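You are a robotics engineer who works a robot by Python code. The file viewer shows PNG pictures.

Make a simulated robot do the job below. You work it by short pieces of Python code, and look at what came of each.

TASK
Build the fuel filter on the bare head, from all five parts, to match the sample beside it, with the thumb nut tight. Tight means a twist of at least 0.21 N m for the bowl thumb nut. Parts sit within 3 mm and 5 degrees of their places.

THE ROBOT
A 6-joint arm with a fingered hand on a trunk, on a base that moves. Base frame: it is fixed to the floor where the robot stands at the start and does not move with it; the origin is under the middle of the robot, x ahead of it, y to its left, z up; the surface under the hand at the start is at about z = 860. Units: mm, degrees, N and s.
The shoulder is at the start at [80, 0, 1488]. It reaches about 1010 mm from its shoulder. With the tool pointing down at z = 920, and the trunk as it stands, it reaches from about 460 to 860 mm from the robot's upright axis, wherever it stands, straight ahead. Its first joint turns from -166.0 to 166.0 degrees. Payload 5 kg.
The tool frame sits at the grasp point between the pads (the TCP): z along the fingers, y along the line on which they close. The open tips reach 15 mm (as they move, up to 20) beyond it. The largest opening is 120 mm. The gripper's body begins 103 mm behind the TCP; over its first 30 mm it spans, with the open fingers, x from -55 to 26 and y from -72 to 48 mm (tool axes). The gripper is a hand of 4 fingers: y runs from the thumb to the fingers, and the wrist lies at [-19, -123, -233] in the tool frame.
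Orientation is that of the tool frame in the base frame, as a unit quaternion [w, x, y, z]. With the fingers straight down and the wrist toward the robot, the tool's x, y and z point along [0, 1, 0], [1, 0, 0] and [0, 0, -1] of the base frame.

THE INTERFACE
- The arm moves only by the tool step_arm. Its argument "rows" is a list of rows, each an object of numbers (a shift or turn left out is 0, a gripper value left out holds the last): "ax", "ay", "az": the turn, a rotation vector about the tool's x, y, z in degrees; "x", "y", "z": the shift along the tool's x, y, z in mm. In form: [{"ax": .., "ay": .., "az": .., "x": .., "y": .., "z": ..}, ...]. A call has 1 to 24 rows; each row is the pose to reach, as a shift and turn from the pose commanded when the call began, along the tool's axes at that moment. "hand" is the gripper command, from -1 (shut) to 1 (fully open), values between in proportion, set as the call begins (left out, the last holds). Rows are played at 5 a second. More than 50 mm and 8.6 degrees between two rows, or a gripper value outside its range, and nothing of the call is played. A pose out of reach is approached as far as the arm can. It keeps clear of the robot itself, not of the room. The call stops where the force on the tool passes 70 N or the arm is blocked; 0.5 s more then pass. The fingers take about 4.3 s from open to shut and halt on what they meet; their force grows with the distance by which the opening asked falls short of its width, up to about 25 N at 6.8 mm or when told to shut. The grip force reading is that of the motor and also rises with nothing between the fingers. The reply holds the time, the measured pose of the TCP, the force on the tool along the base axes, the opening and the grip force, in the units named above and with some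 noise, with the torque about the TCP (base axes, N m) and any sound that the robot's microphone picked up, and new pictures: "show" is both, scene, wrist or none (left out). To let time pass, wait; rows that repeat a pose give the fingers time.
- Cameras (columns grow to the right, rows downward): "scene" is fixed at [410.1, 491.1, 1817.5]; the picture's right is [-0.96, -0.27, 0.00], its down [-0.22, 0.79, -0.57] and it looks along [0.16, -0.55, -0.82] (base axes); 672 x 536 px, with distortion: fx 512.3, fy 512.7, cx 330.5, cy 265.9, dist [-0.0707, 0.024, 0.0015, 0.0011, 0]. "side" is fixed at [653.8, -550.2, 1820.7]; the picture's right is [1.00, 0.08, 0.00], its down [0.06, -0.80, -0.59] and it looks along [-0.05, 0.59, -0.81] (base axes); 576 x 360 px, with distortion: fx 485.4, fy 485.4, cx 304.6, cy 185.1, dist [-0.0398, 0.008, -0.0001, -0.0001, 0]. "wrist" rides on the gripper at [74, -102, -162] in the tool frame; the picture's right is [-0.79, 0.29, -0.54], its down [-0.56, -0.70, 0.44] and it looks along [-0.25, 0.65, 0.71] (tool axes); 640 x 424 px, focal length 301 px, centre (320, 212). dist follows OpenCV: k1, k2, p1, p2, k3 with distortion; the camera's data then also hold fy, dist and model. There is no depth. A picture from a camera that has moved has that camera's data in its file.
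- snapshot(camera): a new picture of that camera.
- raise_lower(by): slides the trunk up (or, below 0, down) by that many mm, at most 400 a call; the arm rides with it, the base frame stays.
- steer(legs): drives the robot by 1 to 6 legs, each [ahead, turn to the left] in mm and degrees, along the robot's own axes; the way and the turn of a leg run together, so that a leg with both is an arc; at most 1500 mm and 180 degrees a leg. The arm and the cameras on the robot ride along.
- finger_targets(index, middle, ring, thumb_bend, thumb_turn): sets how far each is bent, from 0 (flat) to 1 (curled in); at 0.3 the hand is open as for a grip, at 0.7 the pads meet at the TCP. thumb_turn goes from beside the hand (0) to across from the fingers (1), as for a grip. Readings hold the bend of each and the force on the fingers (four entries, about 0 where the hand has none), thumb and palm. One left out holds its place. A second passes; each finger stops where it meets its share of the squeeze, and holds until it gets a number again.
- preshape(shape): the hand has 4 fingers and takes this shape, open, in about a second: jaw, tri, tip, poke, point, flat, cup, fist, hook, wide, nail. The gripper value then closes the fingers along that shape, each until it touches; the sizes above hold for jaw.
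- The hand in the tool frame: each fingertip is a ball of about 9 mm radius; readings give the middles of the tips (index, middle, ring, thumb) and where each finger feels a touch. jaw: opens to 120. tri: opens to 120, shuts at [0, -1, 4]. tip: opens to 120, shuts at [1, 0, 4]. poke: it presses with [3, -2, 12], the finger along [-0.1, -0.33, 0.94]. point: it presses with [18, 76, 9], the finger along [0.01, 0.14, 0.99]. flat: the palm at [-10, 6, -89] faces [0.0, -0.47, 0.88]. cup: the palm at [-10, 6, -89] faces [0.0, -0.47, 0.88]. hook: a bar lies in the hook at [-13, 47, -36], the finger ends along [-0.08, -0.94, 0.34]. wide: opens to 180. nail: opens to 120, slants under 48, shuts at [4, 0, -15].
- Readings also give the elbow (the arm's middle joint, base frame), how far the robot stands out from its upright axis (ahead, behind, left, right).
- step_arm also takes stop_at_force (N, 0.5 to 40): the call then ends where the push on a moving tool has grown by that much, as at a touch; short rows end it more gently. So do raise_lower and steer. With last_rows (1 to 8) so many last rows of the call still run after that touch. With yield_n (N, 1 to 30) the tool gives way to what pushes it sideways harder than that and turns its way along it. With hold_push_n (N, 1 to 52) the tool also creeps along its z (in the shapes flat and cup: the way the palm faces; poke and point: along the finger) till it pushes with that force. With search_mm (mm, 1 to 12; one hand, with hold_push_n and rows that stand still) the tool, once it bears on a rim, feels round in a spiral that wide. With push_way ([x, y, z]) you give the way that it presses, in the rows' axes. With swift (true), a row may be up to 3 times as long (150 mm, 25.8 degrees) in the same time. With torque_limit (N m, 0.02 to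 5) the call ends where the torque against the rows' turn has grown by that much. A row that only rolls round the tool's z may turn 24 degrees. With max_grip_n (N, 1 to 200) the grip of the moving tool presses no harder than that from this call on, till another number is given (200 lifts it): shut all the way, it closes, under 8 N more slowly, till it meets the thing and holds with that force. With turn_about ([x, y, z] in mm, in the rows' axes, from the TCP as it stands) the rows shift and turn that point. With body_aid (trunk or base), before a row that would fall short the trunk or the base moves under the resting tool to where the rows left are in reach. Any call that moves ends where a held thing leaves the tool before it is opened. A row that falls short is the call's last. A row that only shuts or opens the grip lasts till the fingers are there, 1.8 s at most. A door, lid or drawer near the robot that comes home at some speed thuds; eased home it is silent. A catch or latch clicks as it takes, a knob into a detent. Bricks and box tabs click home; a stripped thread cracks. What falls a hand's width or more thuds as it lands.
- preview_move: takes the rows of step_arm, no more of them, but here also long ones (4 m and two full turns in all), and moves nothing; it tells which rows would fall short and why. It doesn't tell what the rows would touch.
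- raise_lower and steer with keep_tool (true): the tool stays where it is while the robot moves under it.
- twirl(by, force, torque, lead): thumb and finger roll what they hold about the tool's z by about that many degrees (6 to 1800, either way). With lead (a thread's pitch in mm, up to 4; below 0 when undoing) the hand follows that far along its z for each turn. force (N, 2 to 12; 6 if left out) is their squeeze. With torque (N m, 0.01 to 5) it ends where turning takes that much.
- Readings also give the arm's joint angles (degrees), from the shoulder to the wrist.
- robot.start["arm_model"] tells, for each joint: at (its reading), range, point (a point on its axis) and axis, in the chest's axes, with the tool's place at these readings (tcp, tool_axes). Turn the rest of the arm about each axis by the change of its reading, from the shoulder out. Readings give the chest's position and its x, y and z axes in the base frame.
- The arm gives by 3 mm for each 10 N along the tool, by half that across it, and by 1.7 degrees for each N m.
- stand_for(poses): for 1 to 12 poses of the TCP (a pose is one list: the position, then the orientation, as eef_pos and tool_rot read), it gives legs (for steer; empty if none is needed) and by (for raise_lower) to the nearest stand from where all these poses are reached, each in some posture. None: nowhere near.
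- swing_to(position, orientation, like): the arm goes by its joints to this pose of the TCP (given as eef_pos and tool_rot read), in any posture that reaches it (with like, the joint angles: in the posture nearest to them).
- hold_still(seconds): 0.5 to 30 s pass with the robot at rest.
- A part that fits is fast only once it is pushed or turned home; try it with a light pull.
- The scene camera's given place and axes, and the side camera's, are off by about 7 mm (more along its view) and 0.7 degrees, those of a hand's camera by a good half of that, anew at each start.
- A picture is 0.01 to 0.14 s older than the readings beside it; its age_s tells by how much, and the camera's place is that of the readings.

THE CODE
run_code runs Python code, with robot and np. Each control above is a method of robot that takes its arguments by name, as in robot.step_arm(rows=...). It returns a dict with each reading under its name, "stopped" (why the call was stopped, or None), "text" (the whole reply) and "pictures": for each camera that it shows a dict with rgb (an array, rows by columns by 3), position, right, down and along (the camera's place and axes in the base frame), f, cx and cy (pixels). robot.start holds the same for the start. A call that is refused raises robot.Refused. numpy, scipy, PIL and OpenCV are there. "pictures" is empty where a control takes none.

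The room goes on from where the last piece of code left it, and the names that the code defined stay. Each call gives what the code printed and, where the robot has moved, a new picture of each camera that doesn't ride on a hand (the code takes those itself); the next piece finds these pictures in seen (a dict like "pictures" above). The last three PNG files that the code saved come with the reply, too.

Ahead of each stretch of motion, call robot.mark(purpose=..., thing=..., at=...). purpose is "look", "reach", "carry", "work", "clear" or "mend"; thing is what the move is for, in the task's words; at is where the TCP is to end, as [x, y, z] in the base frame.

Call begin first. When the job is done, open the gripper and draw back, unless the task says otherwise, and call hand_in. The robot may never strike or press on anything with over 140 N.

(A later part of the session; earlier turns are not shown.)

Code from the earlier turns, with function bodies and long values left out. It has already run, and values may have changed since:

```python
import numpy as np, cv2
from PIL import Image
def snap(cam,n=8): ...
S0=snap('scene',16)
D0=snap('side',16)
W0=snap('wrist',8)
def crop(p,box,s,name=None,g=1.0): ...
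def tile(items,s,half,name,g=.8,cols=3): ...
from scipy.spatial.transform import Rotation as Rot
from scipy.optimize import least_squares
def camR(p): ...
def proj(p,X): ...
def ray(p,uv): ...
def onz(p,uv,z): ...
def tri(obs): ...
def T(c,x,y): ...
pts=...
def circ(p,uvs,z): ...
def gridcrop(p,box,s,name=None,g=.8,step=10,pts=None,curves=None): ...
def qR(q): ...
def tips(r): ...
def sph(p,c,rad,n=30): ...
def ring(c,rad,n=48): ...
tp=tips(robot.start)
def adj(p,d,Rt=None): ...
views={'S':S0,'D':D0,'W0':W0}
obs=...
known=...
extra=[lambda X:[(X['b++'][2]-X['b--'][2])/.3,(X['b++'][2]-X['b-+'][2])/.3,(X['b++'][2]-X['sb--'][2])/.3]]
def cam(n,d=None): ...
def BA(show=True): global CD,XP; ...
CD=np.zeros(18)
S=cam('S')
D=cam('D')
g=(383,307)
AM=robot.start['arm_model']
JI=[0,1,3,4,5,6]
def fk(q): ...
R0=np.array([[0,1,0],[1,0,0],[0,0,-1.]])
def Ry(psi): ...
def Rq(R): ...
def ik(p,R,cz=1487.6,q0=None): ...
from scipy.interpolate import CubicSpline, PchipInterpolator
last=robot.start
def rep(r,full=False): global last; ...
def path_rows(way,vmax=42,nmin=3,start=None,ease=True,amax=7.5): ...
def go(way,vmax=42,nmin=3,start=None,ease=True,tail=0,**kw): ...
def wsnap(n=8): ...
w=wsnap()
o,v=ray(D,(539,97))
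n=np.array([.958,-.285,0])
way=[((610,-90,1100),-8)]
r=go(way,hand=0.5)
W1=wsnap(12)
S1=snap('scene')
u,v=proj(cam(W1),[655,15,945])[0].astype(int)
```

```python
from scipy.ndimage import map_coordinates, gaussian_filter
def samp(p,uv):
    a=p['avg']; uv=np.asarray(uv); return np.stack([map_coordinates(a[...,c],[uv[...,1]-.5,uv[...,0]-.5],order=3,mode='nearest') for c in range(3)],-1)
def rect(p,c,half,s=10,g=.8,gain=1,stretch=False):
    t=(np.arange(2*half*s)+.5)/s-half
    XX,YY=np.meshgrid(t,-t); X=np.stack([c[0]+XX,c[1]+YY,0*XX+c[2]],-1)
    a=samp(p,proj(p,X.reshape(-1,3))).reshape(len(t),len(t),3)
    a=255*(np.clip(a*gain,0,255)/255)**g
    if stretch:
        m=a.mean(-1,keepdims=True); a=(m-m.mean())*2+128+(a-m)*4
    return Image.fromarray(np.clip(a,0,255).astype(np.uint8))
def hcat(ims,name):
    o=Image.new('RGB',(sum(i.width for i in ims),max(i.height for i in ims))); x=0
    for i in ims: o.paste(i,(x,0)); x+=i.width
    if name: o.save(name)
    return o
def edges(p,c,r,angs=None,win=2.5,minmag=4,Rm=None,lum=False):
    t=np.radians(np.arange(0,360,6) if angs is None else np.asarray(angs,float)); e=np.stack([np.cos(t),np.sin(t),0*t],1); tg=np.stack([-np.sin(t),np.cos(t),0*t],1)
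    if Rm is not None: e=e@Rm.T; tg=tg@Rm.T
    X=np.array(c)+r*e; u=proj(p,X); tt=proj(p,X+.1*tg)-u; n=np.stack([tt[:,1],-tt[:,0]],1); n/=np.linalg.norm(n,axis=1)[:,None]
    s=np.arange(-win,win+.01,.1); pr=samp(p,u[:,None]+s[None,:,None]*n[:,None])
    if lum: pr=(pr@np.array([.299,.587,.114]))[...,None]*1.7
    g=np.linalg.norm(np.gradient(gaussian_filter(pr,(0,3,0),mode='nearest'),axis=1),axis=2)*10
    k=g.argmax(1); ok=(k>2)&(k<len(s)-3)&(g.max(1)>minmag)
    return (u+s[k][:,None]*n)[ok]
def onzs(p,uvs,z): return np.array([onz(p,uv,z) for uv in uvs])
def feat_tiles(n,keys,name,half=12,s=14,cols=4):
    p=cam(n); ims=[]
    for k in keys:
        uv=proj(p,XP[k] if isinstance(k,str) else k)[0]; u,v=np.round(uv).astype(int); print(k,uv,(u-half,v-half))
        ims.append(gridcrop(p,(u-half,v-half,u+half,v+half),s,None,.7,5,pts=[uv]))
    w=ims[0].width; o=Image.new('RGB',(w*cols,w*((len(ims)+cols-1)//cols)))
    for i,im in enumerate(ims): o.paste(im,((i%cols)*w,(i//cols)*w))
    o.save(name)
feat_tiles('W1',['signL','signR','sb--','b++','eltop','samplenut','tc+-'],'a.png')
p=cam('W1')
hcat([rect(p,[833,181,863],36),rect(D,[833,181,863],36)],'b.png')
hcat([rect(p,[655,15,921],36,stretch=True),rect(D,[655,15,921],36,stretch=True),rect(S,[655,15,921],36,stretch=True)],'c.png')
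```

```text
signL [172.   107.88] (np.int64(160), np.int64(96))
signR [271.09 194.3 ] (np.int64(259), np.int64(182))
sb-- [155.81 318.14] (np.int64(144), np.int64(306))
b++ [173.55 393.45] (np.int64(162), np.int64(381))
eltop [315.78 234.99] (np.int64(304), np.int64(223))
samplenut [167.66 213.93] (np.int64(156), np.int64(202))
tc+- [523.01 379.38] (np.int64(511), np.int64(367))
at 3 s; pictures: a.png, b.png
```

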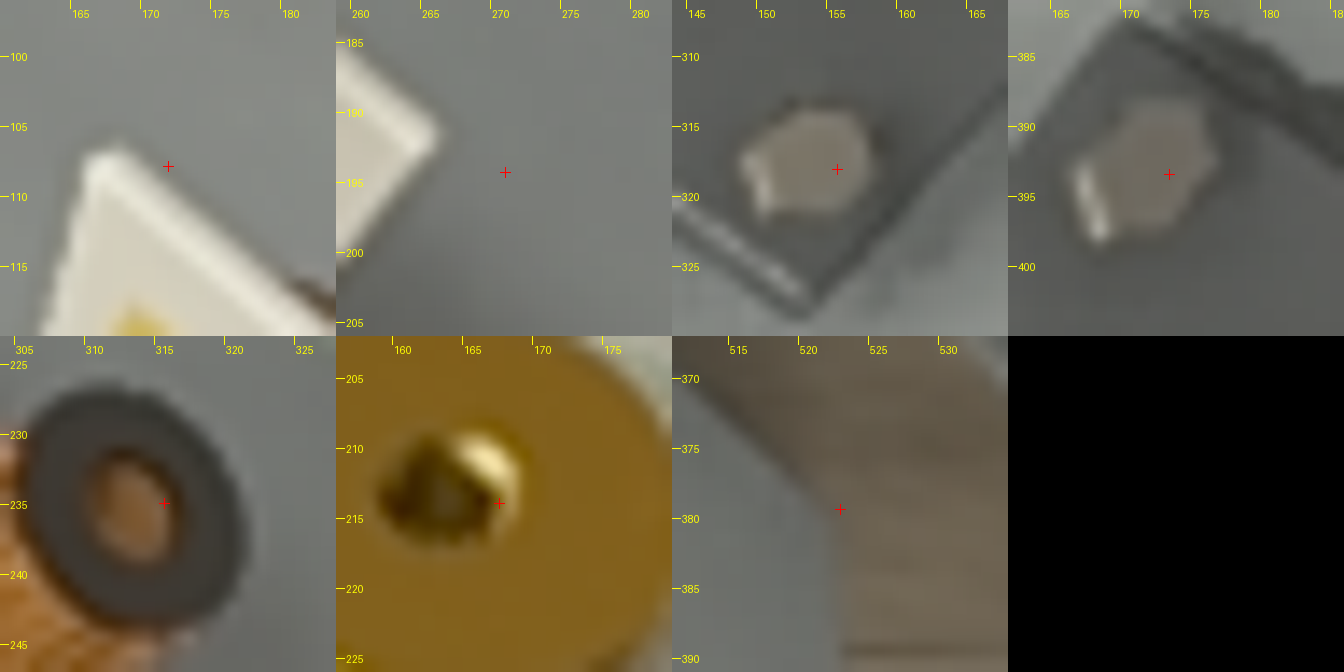

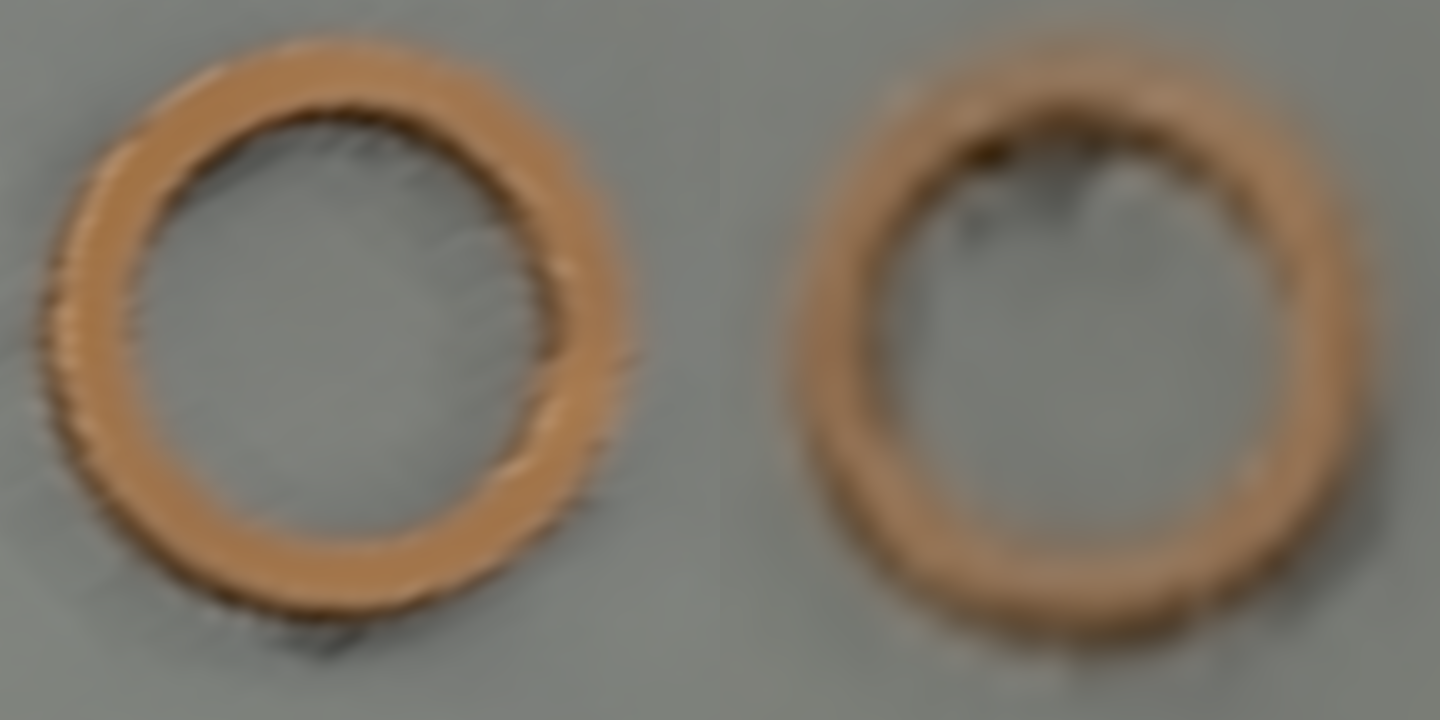

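```python
gc=proj(p,[833+33.9-36,181+36-32.3,863])[0]
obs+=[('W1','signL',(167.5,106.9),.6),('W1','signR',(265.5,191.9),.6),('W1','sb--',(153.8,317.3),.5),('W1','b++',(171.9,392.9),.5),('W1','eltop',(313.4,235.2),.3),('W1','samplenut',(164,213),.3),('W1','gasket',tuple(gc),.4),('W1','tc+-',(522,380),1)]
BA()
p=cam('W1');S=cam('S');D=cam('D')
c=XP['samplenut'].copy(); c[2]=XP['studbase'][2]
hcat([rect(p,c,36,7,stretch=True),rect(D,c,36,7,stretch=True),rect(S,c,36,7,stretch=True)],'c.png')
tp1=tips(last)
u,v=proj(S,tp1.mean(0))[0].astype(int)
i1=gridcrop(S1,(u-50,v-50,u+50,v+40),9,None,.7,curves=[sph(S,t,9) for t in tp1])
i2=gridcrop(W1,(260,180,400,400),4,None,curves=[sph(p,t,9) for t in tp1])
hcat([i1,i2],'a.png')
```

```text
[[-1.82  8.43  8.87 -0.2  -0.31  0.14]
 [ 2.47  1.51 -2.65 -0.64  0.19  0.68]
 [-1.6  -1.26 -0.58 -0.01 -0.02  0.07]]
sd [2.88 3.28 3.55 0.19 0.18 0.13 2.99 3.01 3.16 0.2  0.19 0.16 1.31 1.3  1.45 0.18 0.14 0.13]
b++ [537.15 -69.16 871.44] [1.45 1.54 1.91]
b-+ [457.3  -45.31 871.51] [1.61 1.76 1.93]
b-- [ 427.89 -144.44  871.42] [1.63 1.77 1.93]
bowltop [508.4  236.85 918.82] [1.71 1.82 2.44]
eltop [ 774.37 -171.05  907.16] [1.43 1.56 1.52]
gasket [831.91 186.6  862.98] [1.9  1.7  1.91]
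hubtop [878.45  75.71 873.2 ] [1.9  1.74 2.14]
idx0 [ 693.3  -422.99 1159.62] [0.94 0.9  0.92]
nuttop [601.25 302.24 875.93] [1.87 1.88 2.6 ]
samplenut [655.05  18.24 997.96] [1.38 1.35 1.72]
sb-- [599.65 -19.05 871.41] [1.51 1.51 1.92]
screen [879.28  75.98 861.07] [1.9  1.76 1.9 ]
signL [ 719.59   55.73 1049.85] [1.46 1.38 1.61]
signR [ 688.62  -48.76 1049.61] [1.38 1.39 1.68]
studbase [ 482.41 -107.31  919.69] [1.5  1.66 2.07]
tc+- [ 718.93 -775.28  859.18] [2.43 3.98 2.64]
th0 [ 555.75 -432.12 1160.43] [0.88 0.91 0.97]
rms 0.5286719490095014 []
at 3 s; pictures: c.png, a.png
```

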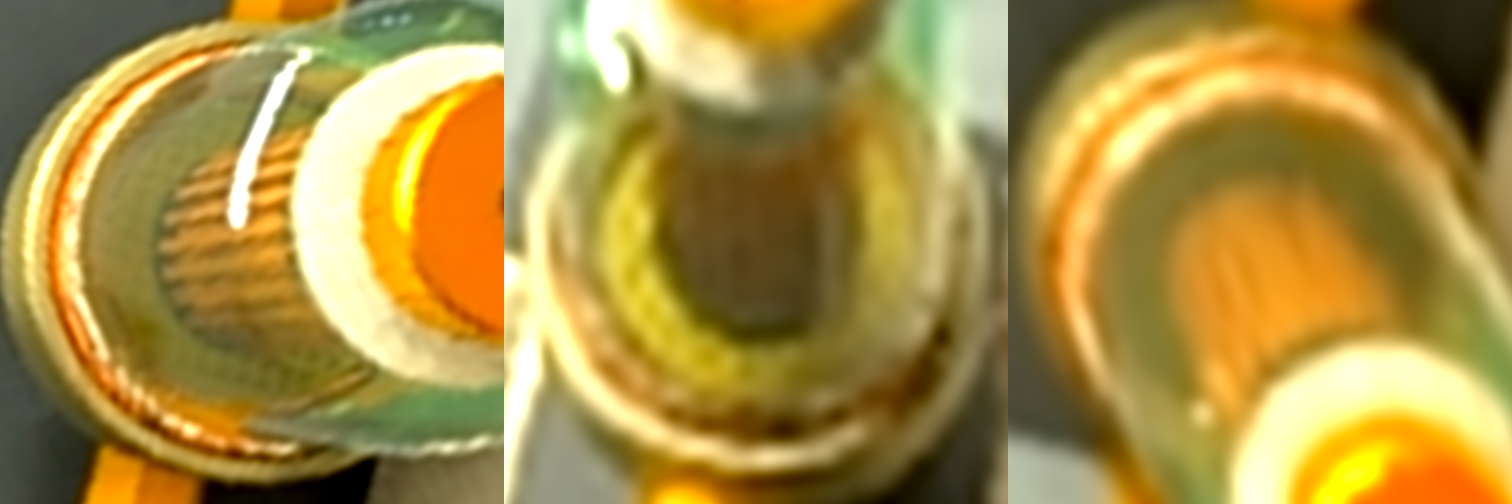

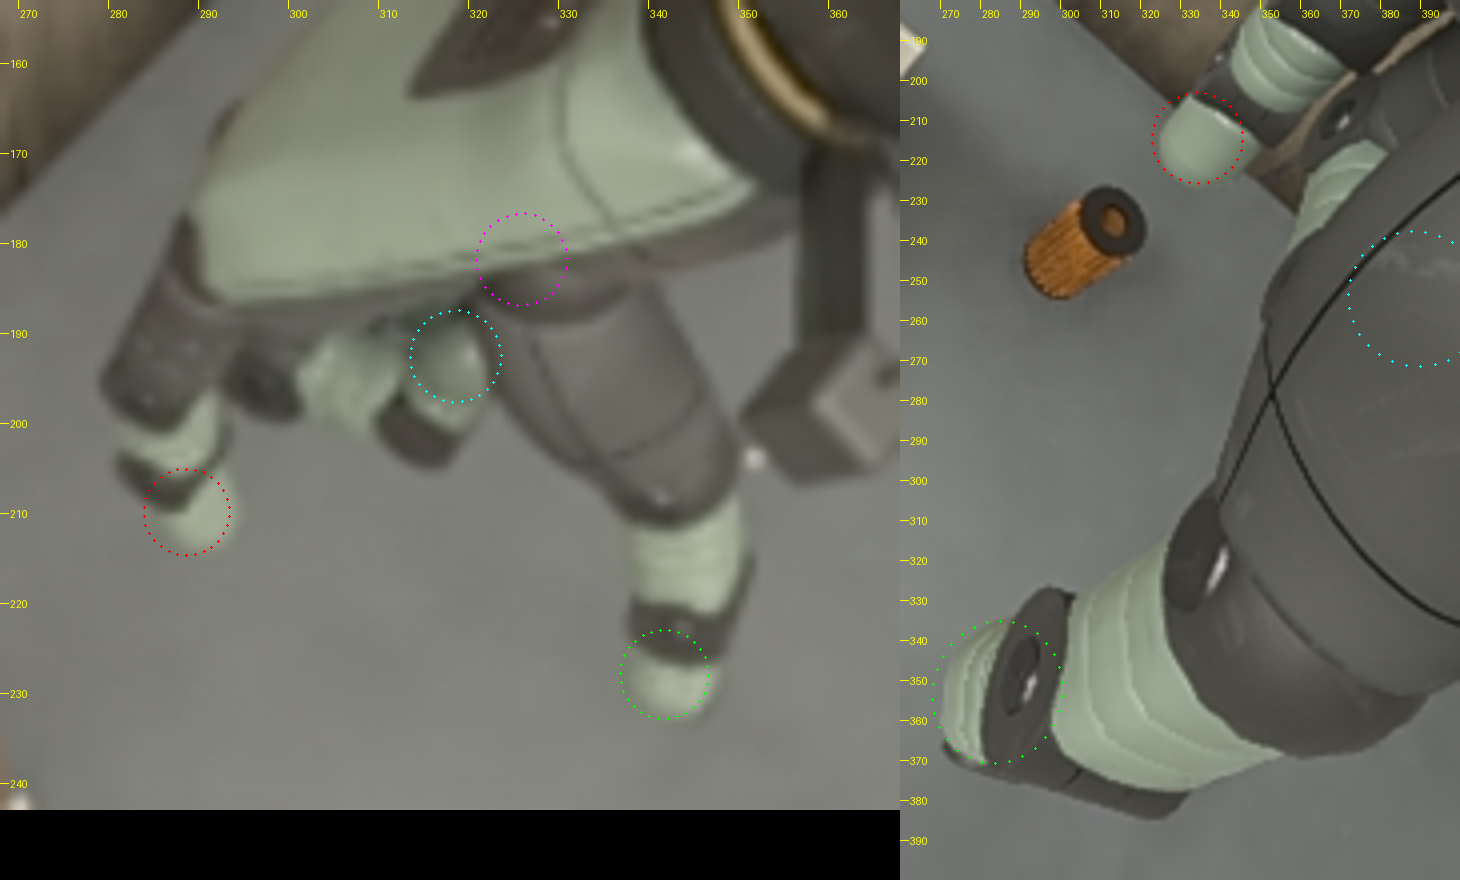

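```python
known['idx1']=(tp1[0],np.ones(3));known['th1']=(tp1[3],np.ones(3))
obs+=[('S','idx1',(290.1,210),.8),('S','th1',(342.9,228.5),.8),('W1','idx1',(335,216.3),1.2)]
def hv(w): return float(np.clip(w/60.-1,-1,1))
r=go([((668,125,1098),-13),((832,186.5,1050),-15)],hand=hv(78))
W2=wsnap(8); views['W2']=W2
r=rep(robot.raise_lower(by=-115))
W3=wsnap(12); views['W3']=W3; S3=snap('scene'); D3=snap('side')
gridcrop(W2,(0,0,640,424),1.5,'a.png',step=50)
gridcrop(W3,(0,0,640,424),2,'b.png',step=50)
def handview(Sx,Dx,name,half=36,s=10):
    tp=tips(last); ims=[]
    for p in (Sx,Dx):
        c=cam(p); u,v=proj(c,(tp[0]+tp[3])/2)[0].astype(int)
        ims.append(gridcrop(p,(u-half,v-half,u+half,v+half),s,None,.7,pts=proj(c,tp[[0,3]])))
    hcat(ims,name)
handview(S3,D3,'c.png')
```

```text
t 6.3 pos [831.1, 185.9, 1049.9] psi -14.7 lean [-0.34 -0.12] F [-0.5, -0.8, 0.0] Tq [-0.01, 0.01, 0.02] w 78.3 gf 0.0 ff [0.0, 0.0, 0.1, 0.0, 0.1, 0.0] tips [-0.3, 48.4, 4.7] [1.2, -49.2, 4.4] cz 1487.6 stop None
    {"joints allow a turn about the tool's z of": [40.0, -80.0]}
t 8.3 pos [829.6, 186.2, 935.4] psi -14.8 lean [-0.02 -0.16] F [0.3, 0.3, -0.2] Tq [0.02, -0.02, -0.01] w 78.3 gf 0.0 ff [0.1, 0.0, 0.1, 0.1, 0.0, 0.1] tips [-0.3, 48.4, 4.7] [1.2, -49.2, 4.4] cz 1372.2 stop None
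at 8 s; pictures: scene, side, a.png, b.png, c.png
```

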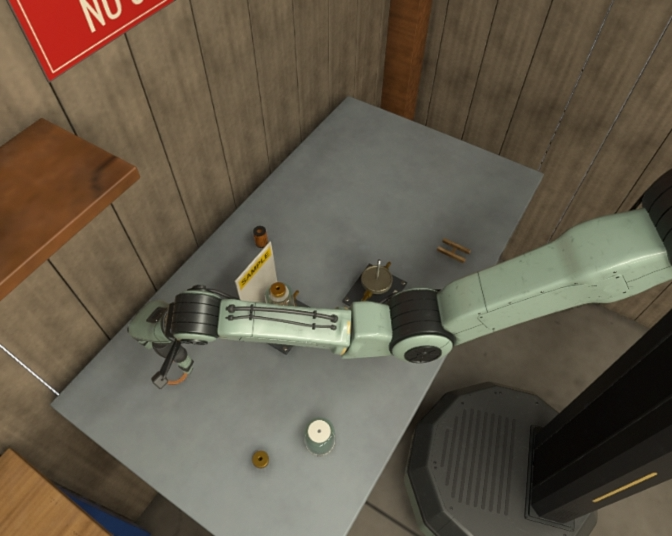

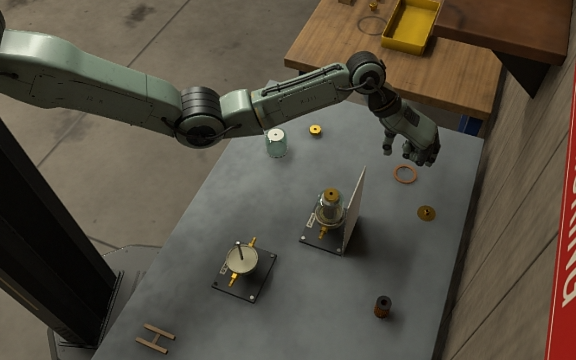

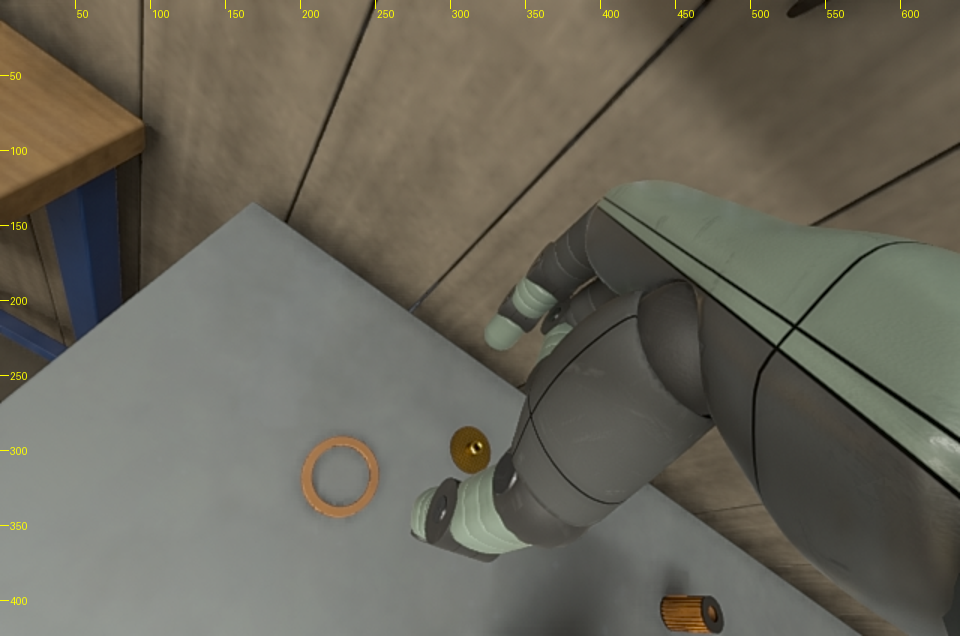

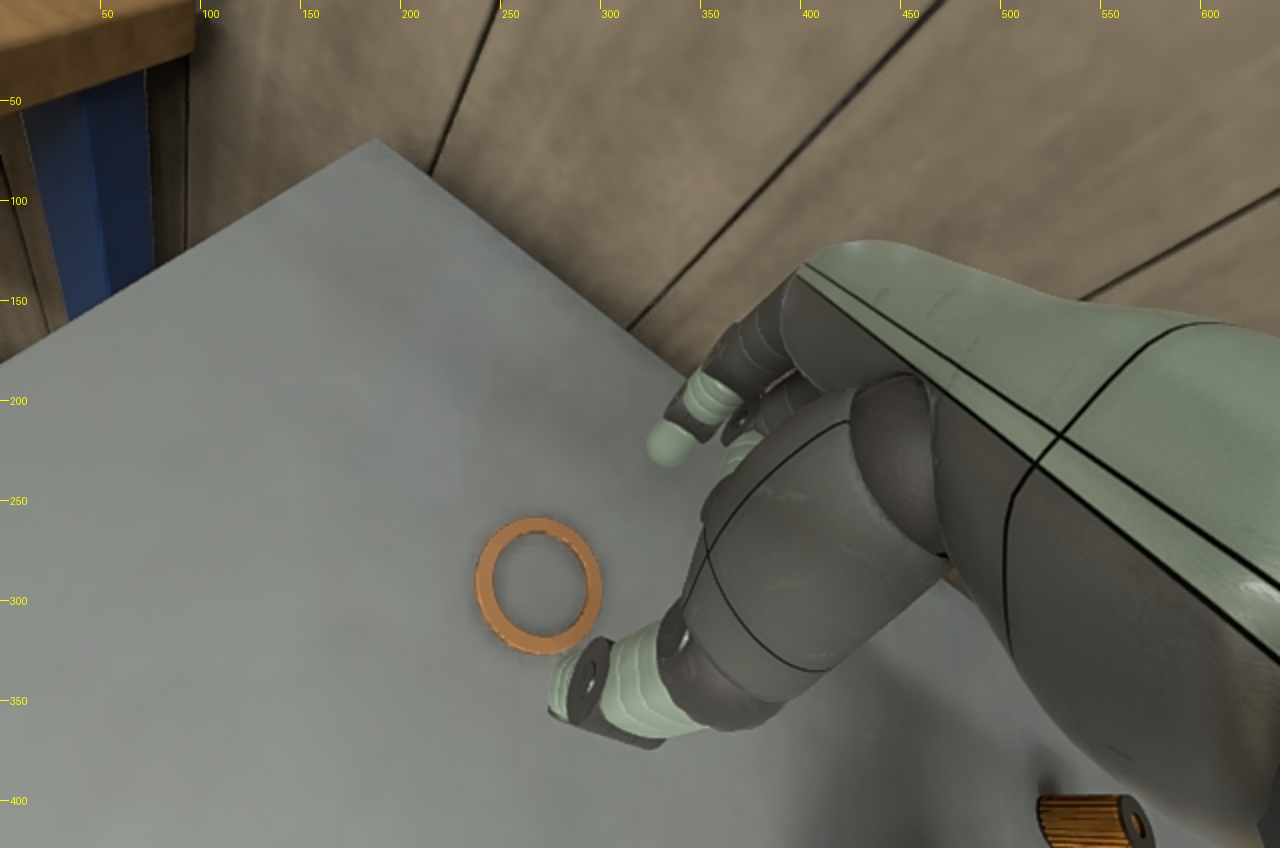

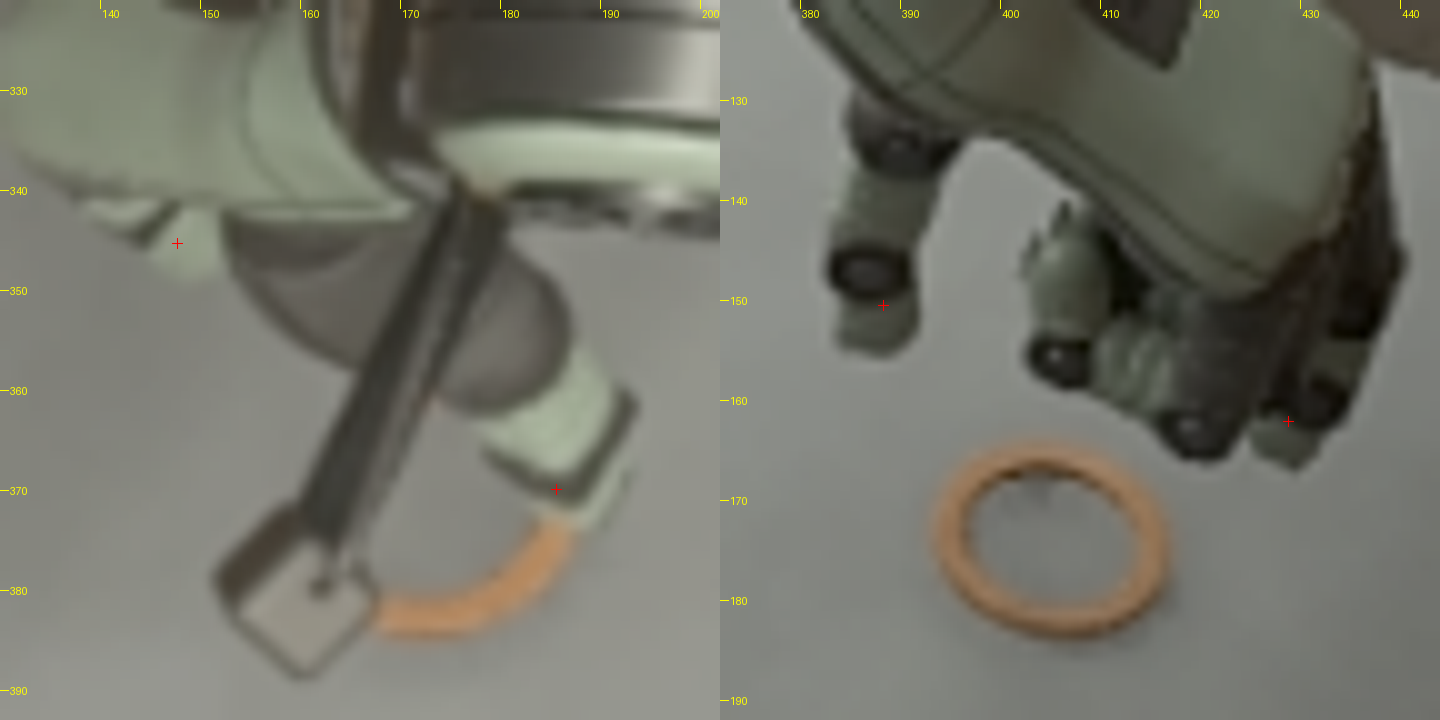

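```python
hcat([rect(cam('W2'),XP['gasket'],36),rect(cam('W3'),XP['gasket'],36)],'a.png')
hcat([rect(cam('W2'),XP['screen'],30,12),gridcrop(W3,(260,305,340,385),9,None,.7)],'b.png')
XP['tc++']=np.array([1041,320,860.])
feat_tiles('W2',['eltop','hubtop','tc++'],'t1.png',14,12,3); feat_tiles('W3',['eltop','tc++'],'t2.png',14,12,3)
o=Image.new('RGB',(1008,672)); o.paste(Image.open('t1.png'),(0,0)); o.paste(Image.open('t2.png'),(0,336)); 
import os; os.remove('t1.png'); os.remove('t2.png'); o.save('c.png')
for n in ['W1','W2','W3','S','D']:
    p=cam(n); z=XP['gasket'][2]
    print(n,[ (circ(p,edges(p,XP['gasket'],r,win=3),z)) for r in (28.5,22)])
for n in ['W0','W1','W2','W3']:
    p=views[n]; print(p['Rt'].T@(p['position']-p['tcp']),(camR(p)@p['Rt']).ravel()*100)
```

```text
eltop [474.   411.96] (np.int64(460), np.int64(398))
hubtop [318.06 300.85] (np.int64(304), np.int64(287))
tc++ [168.33 137.81] (np.int64(154), np.int64(124))
eltop [568.51 416.11] (np.int64(555), np.int64(402))
tc++ [189.16  72.91] (np.int64(175), np.int64(59))
W1 [array([831.25, 186.49,  28.56]), array([831.5 , 186.54,  22.15])]
W2 [array([832.77, 186.32,  27.41]), array([832.99, 186.49,  23.14])]
W3 [array([831.64, 186.17,  28.16]), array([832.35, 186.83,  22.68])]
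S [array([830.7 , 186.94,  27.42]), array([831.83, 187.27,  22.77])]
D [array([833.09, 183.19,  25.96]), array([832.22, 183.79,  24.52])]
[  74.87 -101.63 -162.26] [-79.01  28.58 -54.22 -55.86 -70.    44.49 -25.24  65.44  71.27]
[  72.5  -103.35 -161.35] [-78.95  28.85 -54.17 -55.98 -70.04  44.28 -25.16  65.28  71.45]
[  72.93 -102.12 -161.52] [-79.02  28.53 -54.23 -55.81 -70.06  44.46 -25.31  65.4   71.29]
[  73.09 -100.97 -162.04] [-79.09  28.82 -53.98 -55.88 -69.96  44.52 -24.94  65.38  71.44]
at 8 s; pictures: a.png, b.png, c.png
```

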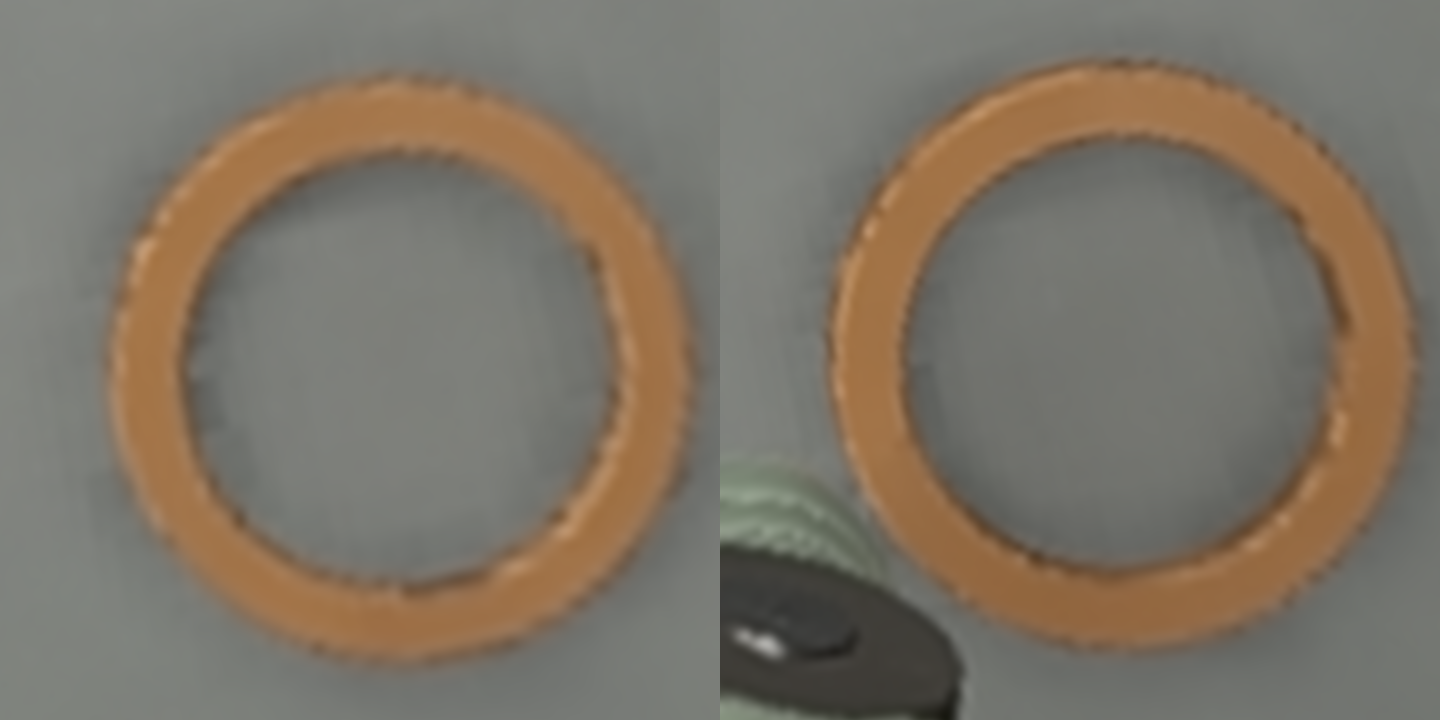

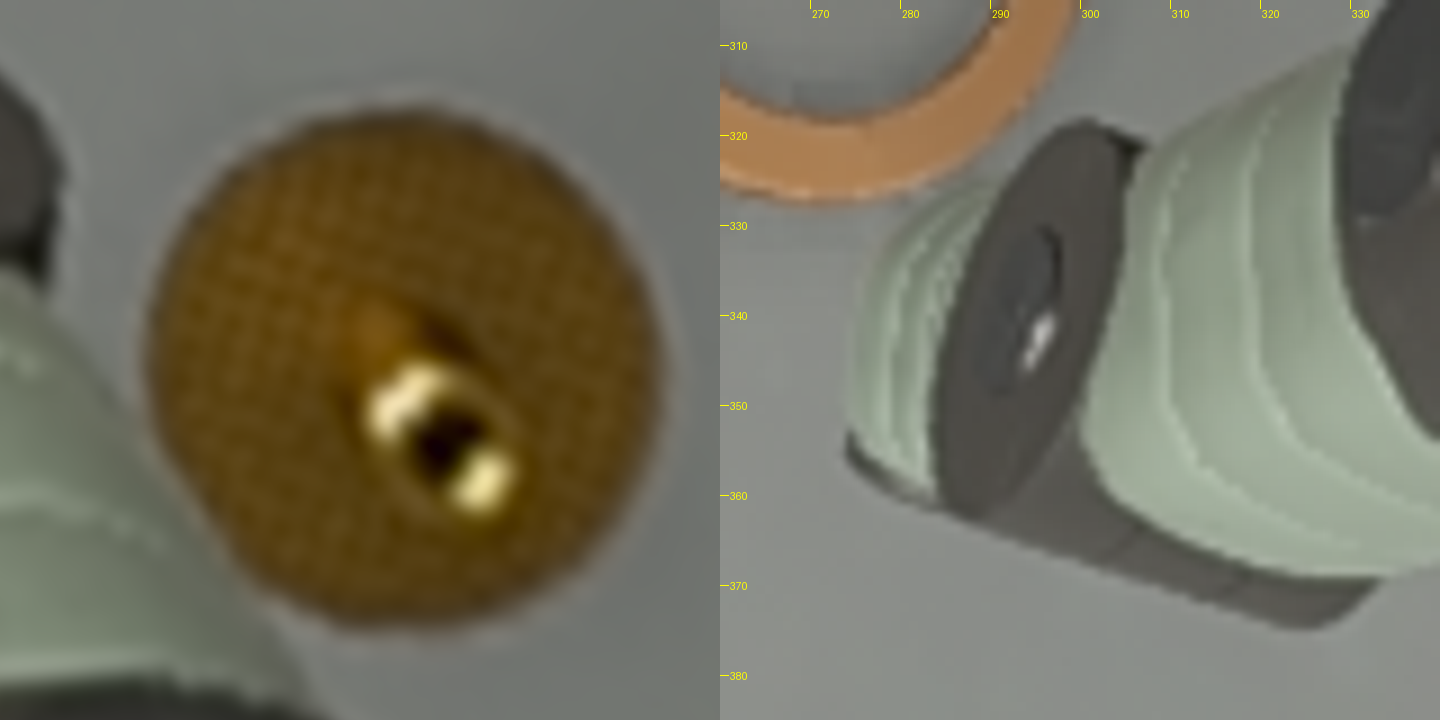

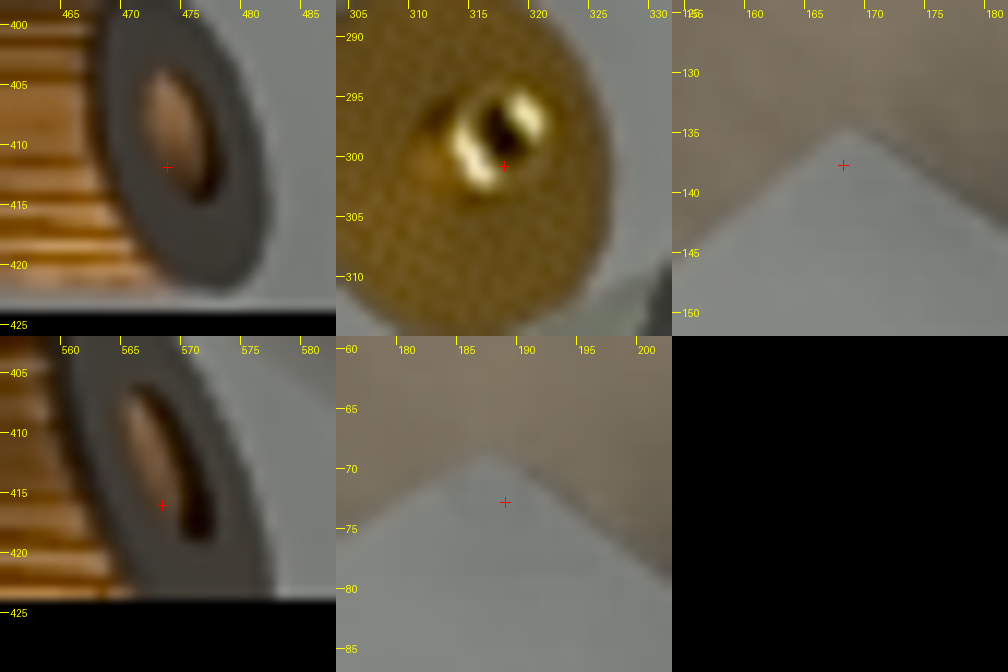

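```python
def r2uv(n,c,half,s,x,y): return tuple(proj(cam(n),[c[0]+x/s-half,c[1]+half-y/s,c[2]])[0])
g=XP['gasket'].copy(); sc=XP['screen'].copy()
obs+=[('W2','gasket',r2uv('W2',g,36,10,402,368),.25),('W3','gasket',r2uv('W3',g,36,10,1123-720,355),.25),('W2','screen',r2uv('W2',sc,30,12,404,368),.3),
('W2','hubtop',(317.8,298),.5),('W2','eltop',(474.9,409.1),.5),('W3','eltop',(569,412.3),.6),('W2','tc++',(168.6,134.3),.5),('W3','tc++',(187.5,68.5),.5),('S','tc++',(52,404),1.5),('D','tc++',(484,138),1.5)]
tp3=tips(last); known['idx3']=(tp3[0],np.ones(3));known['th3']=(tp3[3],np.ones(3))
obs+=[('W3','idx3',(333.8,222.3),1.),('S','idx3',(148.8,345),1),('D','th3',(388,151.8),1),('D','idx3',(428.8,162.8),1)]
extra.append(lambda X:[(X['tc++'][2]-X['tc+-'][2])/.5,(X['gasket'][2]-2.3-X['tc++'][2])/1,(X['screen'][2]-.7-X['tc++'][2])/.7])
BA()
for n in ['W1','W2','W3']:
    print(n,[ (o[1],np.round(proj(cam(n),XP[o[1]])[0]-o[2],1)) for o in obs if o[0]==n])
hcat([gridcrop(W1,(55,78,120,125),20,None,.8)],'a.png')
```

```text
[[-0.95  8.89 14.86  0.07 -0.42 -0.09]
 [-0.22 -0.54 -0.68 -0.56  0.08  0.39]
 [-0.9  -1.15 -0.99 -0.08  0.27  0.48]]
sd [2.63 2.9  2.62 0.17 0.15 0.1  2.66 2.82 2.71 0.18 0.17 0.13 0.88 0.98 1.04 0.11 0.1  0.08]
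b++ [537.81 -67.06 870.09] [0.96 1.03 1.45]
b-+ [458.02 -43.   870.17] [1.15 1.32 1.47]
b-- [ 428.04 -142.31  870.07] [1.22 1.32 1.47]
bowltop [510.57 239.82 918.35] [1.09 1.26 1.97]
eltop [ 775.57 -170.55  906.84] [0.94 0.96 1.14]
gasket [836.52 187.83 862.66] [0.82 0.88 1.07]
hubtop [882.    76.9  872.16] [1.01 1.07 1.43]
idx0 [ 693.15 -422.97 1159.65] [0.88 0.87 0.9 ]
idx1 [ 663.32  -96.49 1096.26] [0.86 0.81 0.88]
idx3 [877.37 173.24 931.19] [0.88 0.79 0.88]
nuttop [604.31 305.33 875.3 ] [1.15 1.25 2.08]
samplenut [656.52  19.32 997.65] [0.92 0.85 1.33]
sb-- [600.95 -17.18 870.08] [0.99 0.99 1.46]
screen [882.53  76.75 860.99] [0.93 1.02 1.12]
signL [ 721.57   56.33 1050.07] [0.99 0.91 1.24]
signR [ 689.83  -48.32 1049.39] [0.96 0.93 1.32]
studbase [ 482.88 -105.48  918.69] [1.1  1.23 1.73]
tc++ [1048.55  322.66  860.34] [1.28 0.97 1.12]
tc+- [ 714.91 -770.33  860.27] [1.98 2.98 1.19]
th0 [ 555.52 -431.76 1160.24] [0.82 0.87 0.98]
th1 [ 555.4   -80.71 1095.98] [0.9  0.93 0.97]
th3 [782.7  199.67 930.83] [0.96 0.98 0.98]
rms 0.7221646626796006 [('W0', 'eltop', array([-0.4,  1.7])), ('W1', 'eltop', array([ 0.2, -1. ])), ('W2', 'gasket', array([-0.5,  0. ]))]
W1 [('signL', array([ 0. , -0.2])), ('signR', array([0.7, 0.3])), ('sb--', array([-0.1,  0.1])), ('b++', array([-0.2, -0.1])), ('eltop', array([ 0.2, -1. ])), ('samplenut', array([-0. , -0.1])), ('gasket', array([ 0.6, -0.2])), ('tc+-', array([ 1.2, -1.2])), ('idx1', array([-0.2, -0.6]))]
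W2 [('gasket', array([-0.5,  0. ])), ('screen', array([-0.,  0.])), ('hubtop', array([0.2, 0.1])), ('eltop', array([-0. ,  0.1])), ('tc++', array([-0.7, -0.1]))]
W3 [('gasket', array([0.2, 0.1])), ('eltop', array([-0.1, -0. ])), ('tc++', array([0.5, 0.2])), ('idx3', array([-0.4,  0.3]))]
at 8 s; pictures: a.png
```

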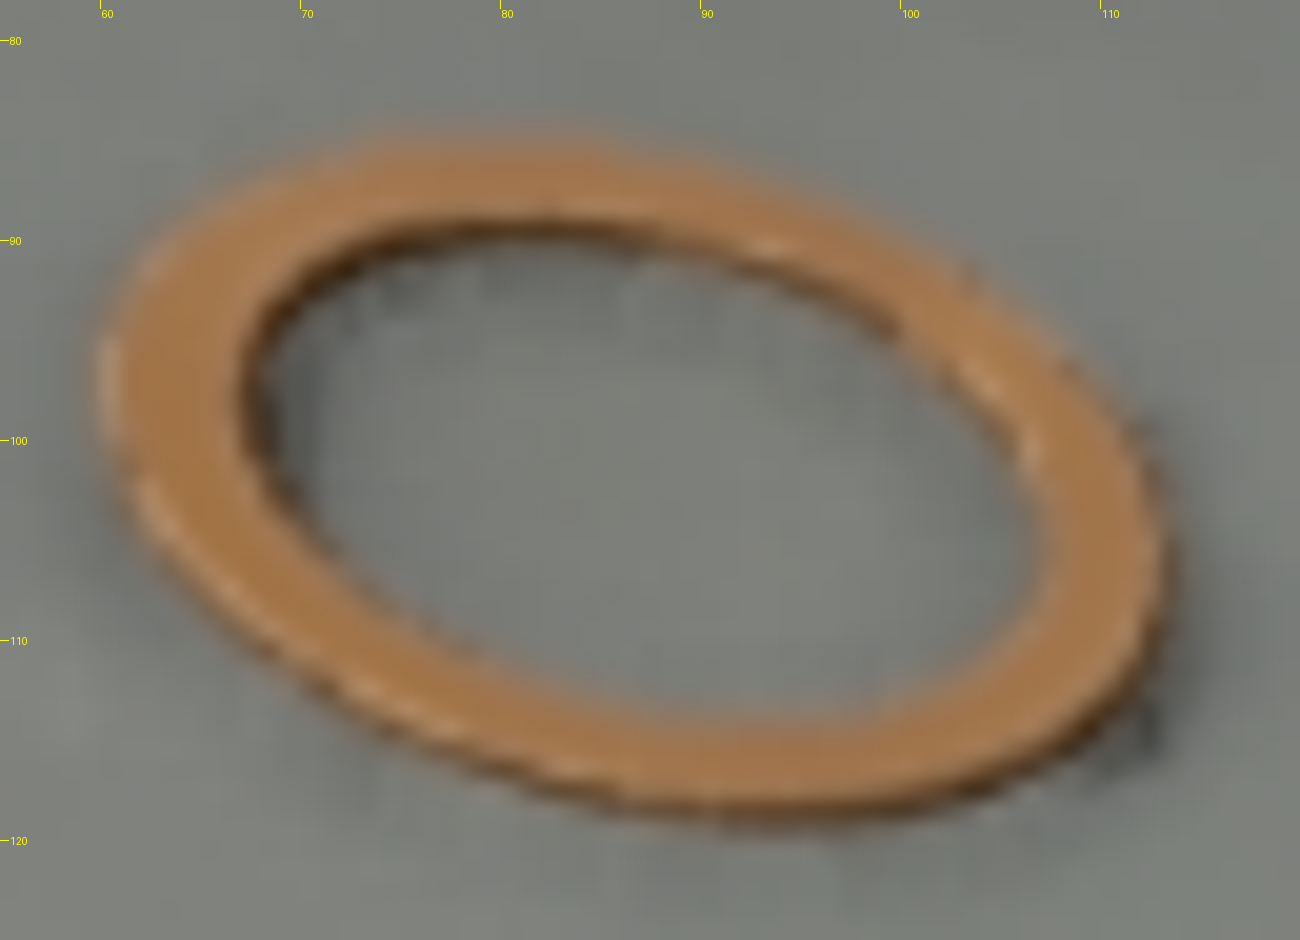

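```python
robot.mark(purpose='reach',thing='gasket',at=[836,188,874])
r=go([((836.5,187.5,883),-15)],vmax=25,hand=hv(68))
W4=wsnap(12); views['W4']=W4; S4=snap('scene'); D4=snap('side')
p=cam('W4'); tp4=tips(last)
print(p['Rt'].T@(W4['position']-p['tcp']),r['bend'])
gridcrop(W4,(250,200,390,360),7,'a.png',curves=[proj(p,ring(XP['gasket'],29)),sph(p,tp4[0],9),sph(p,tp4[3],9)])
handview(S4,D4,'c.png')
```

```text
t 9.7 pos [837.4, 187.1, 882.0] psi -15.3 lean [-0.09 -0.07] F [0.5, 0.5, 0.0] Tq [0.01, -0.01, 0.01] w 70.1 gf 8.8 ff [0.0, 0.1, 0.0, 0.0, 0.1, 0.1] tips [0.8, 30.7, 1.8] [1.7, -31.2, 1.9] cz 1372.2 stop None
    {"joints allow a turn about the tool's z of": [30.0, -70.0]}
[  74.63 -103.27 -161.49] [0.57, 0.97, 0.99, 0.51, 1.0]
at 10 s; pictures: scene, side, a.png, c.png
```

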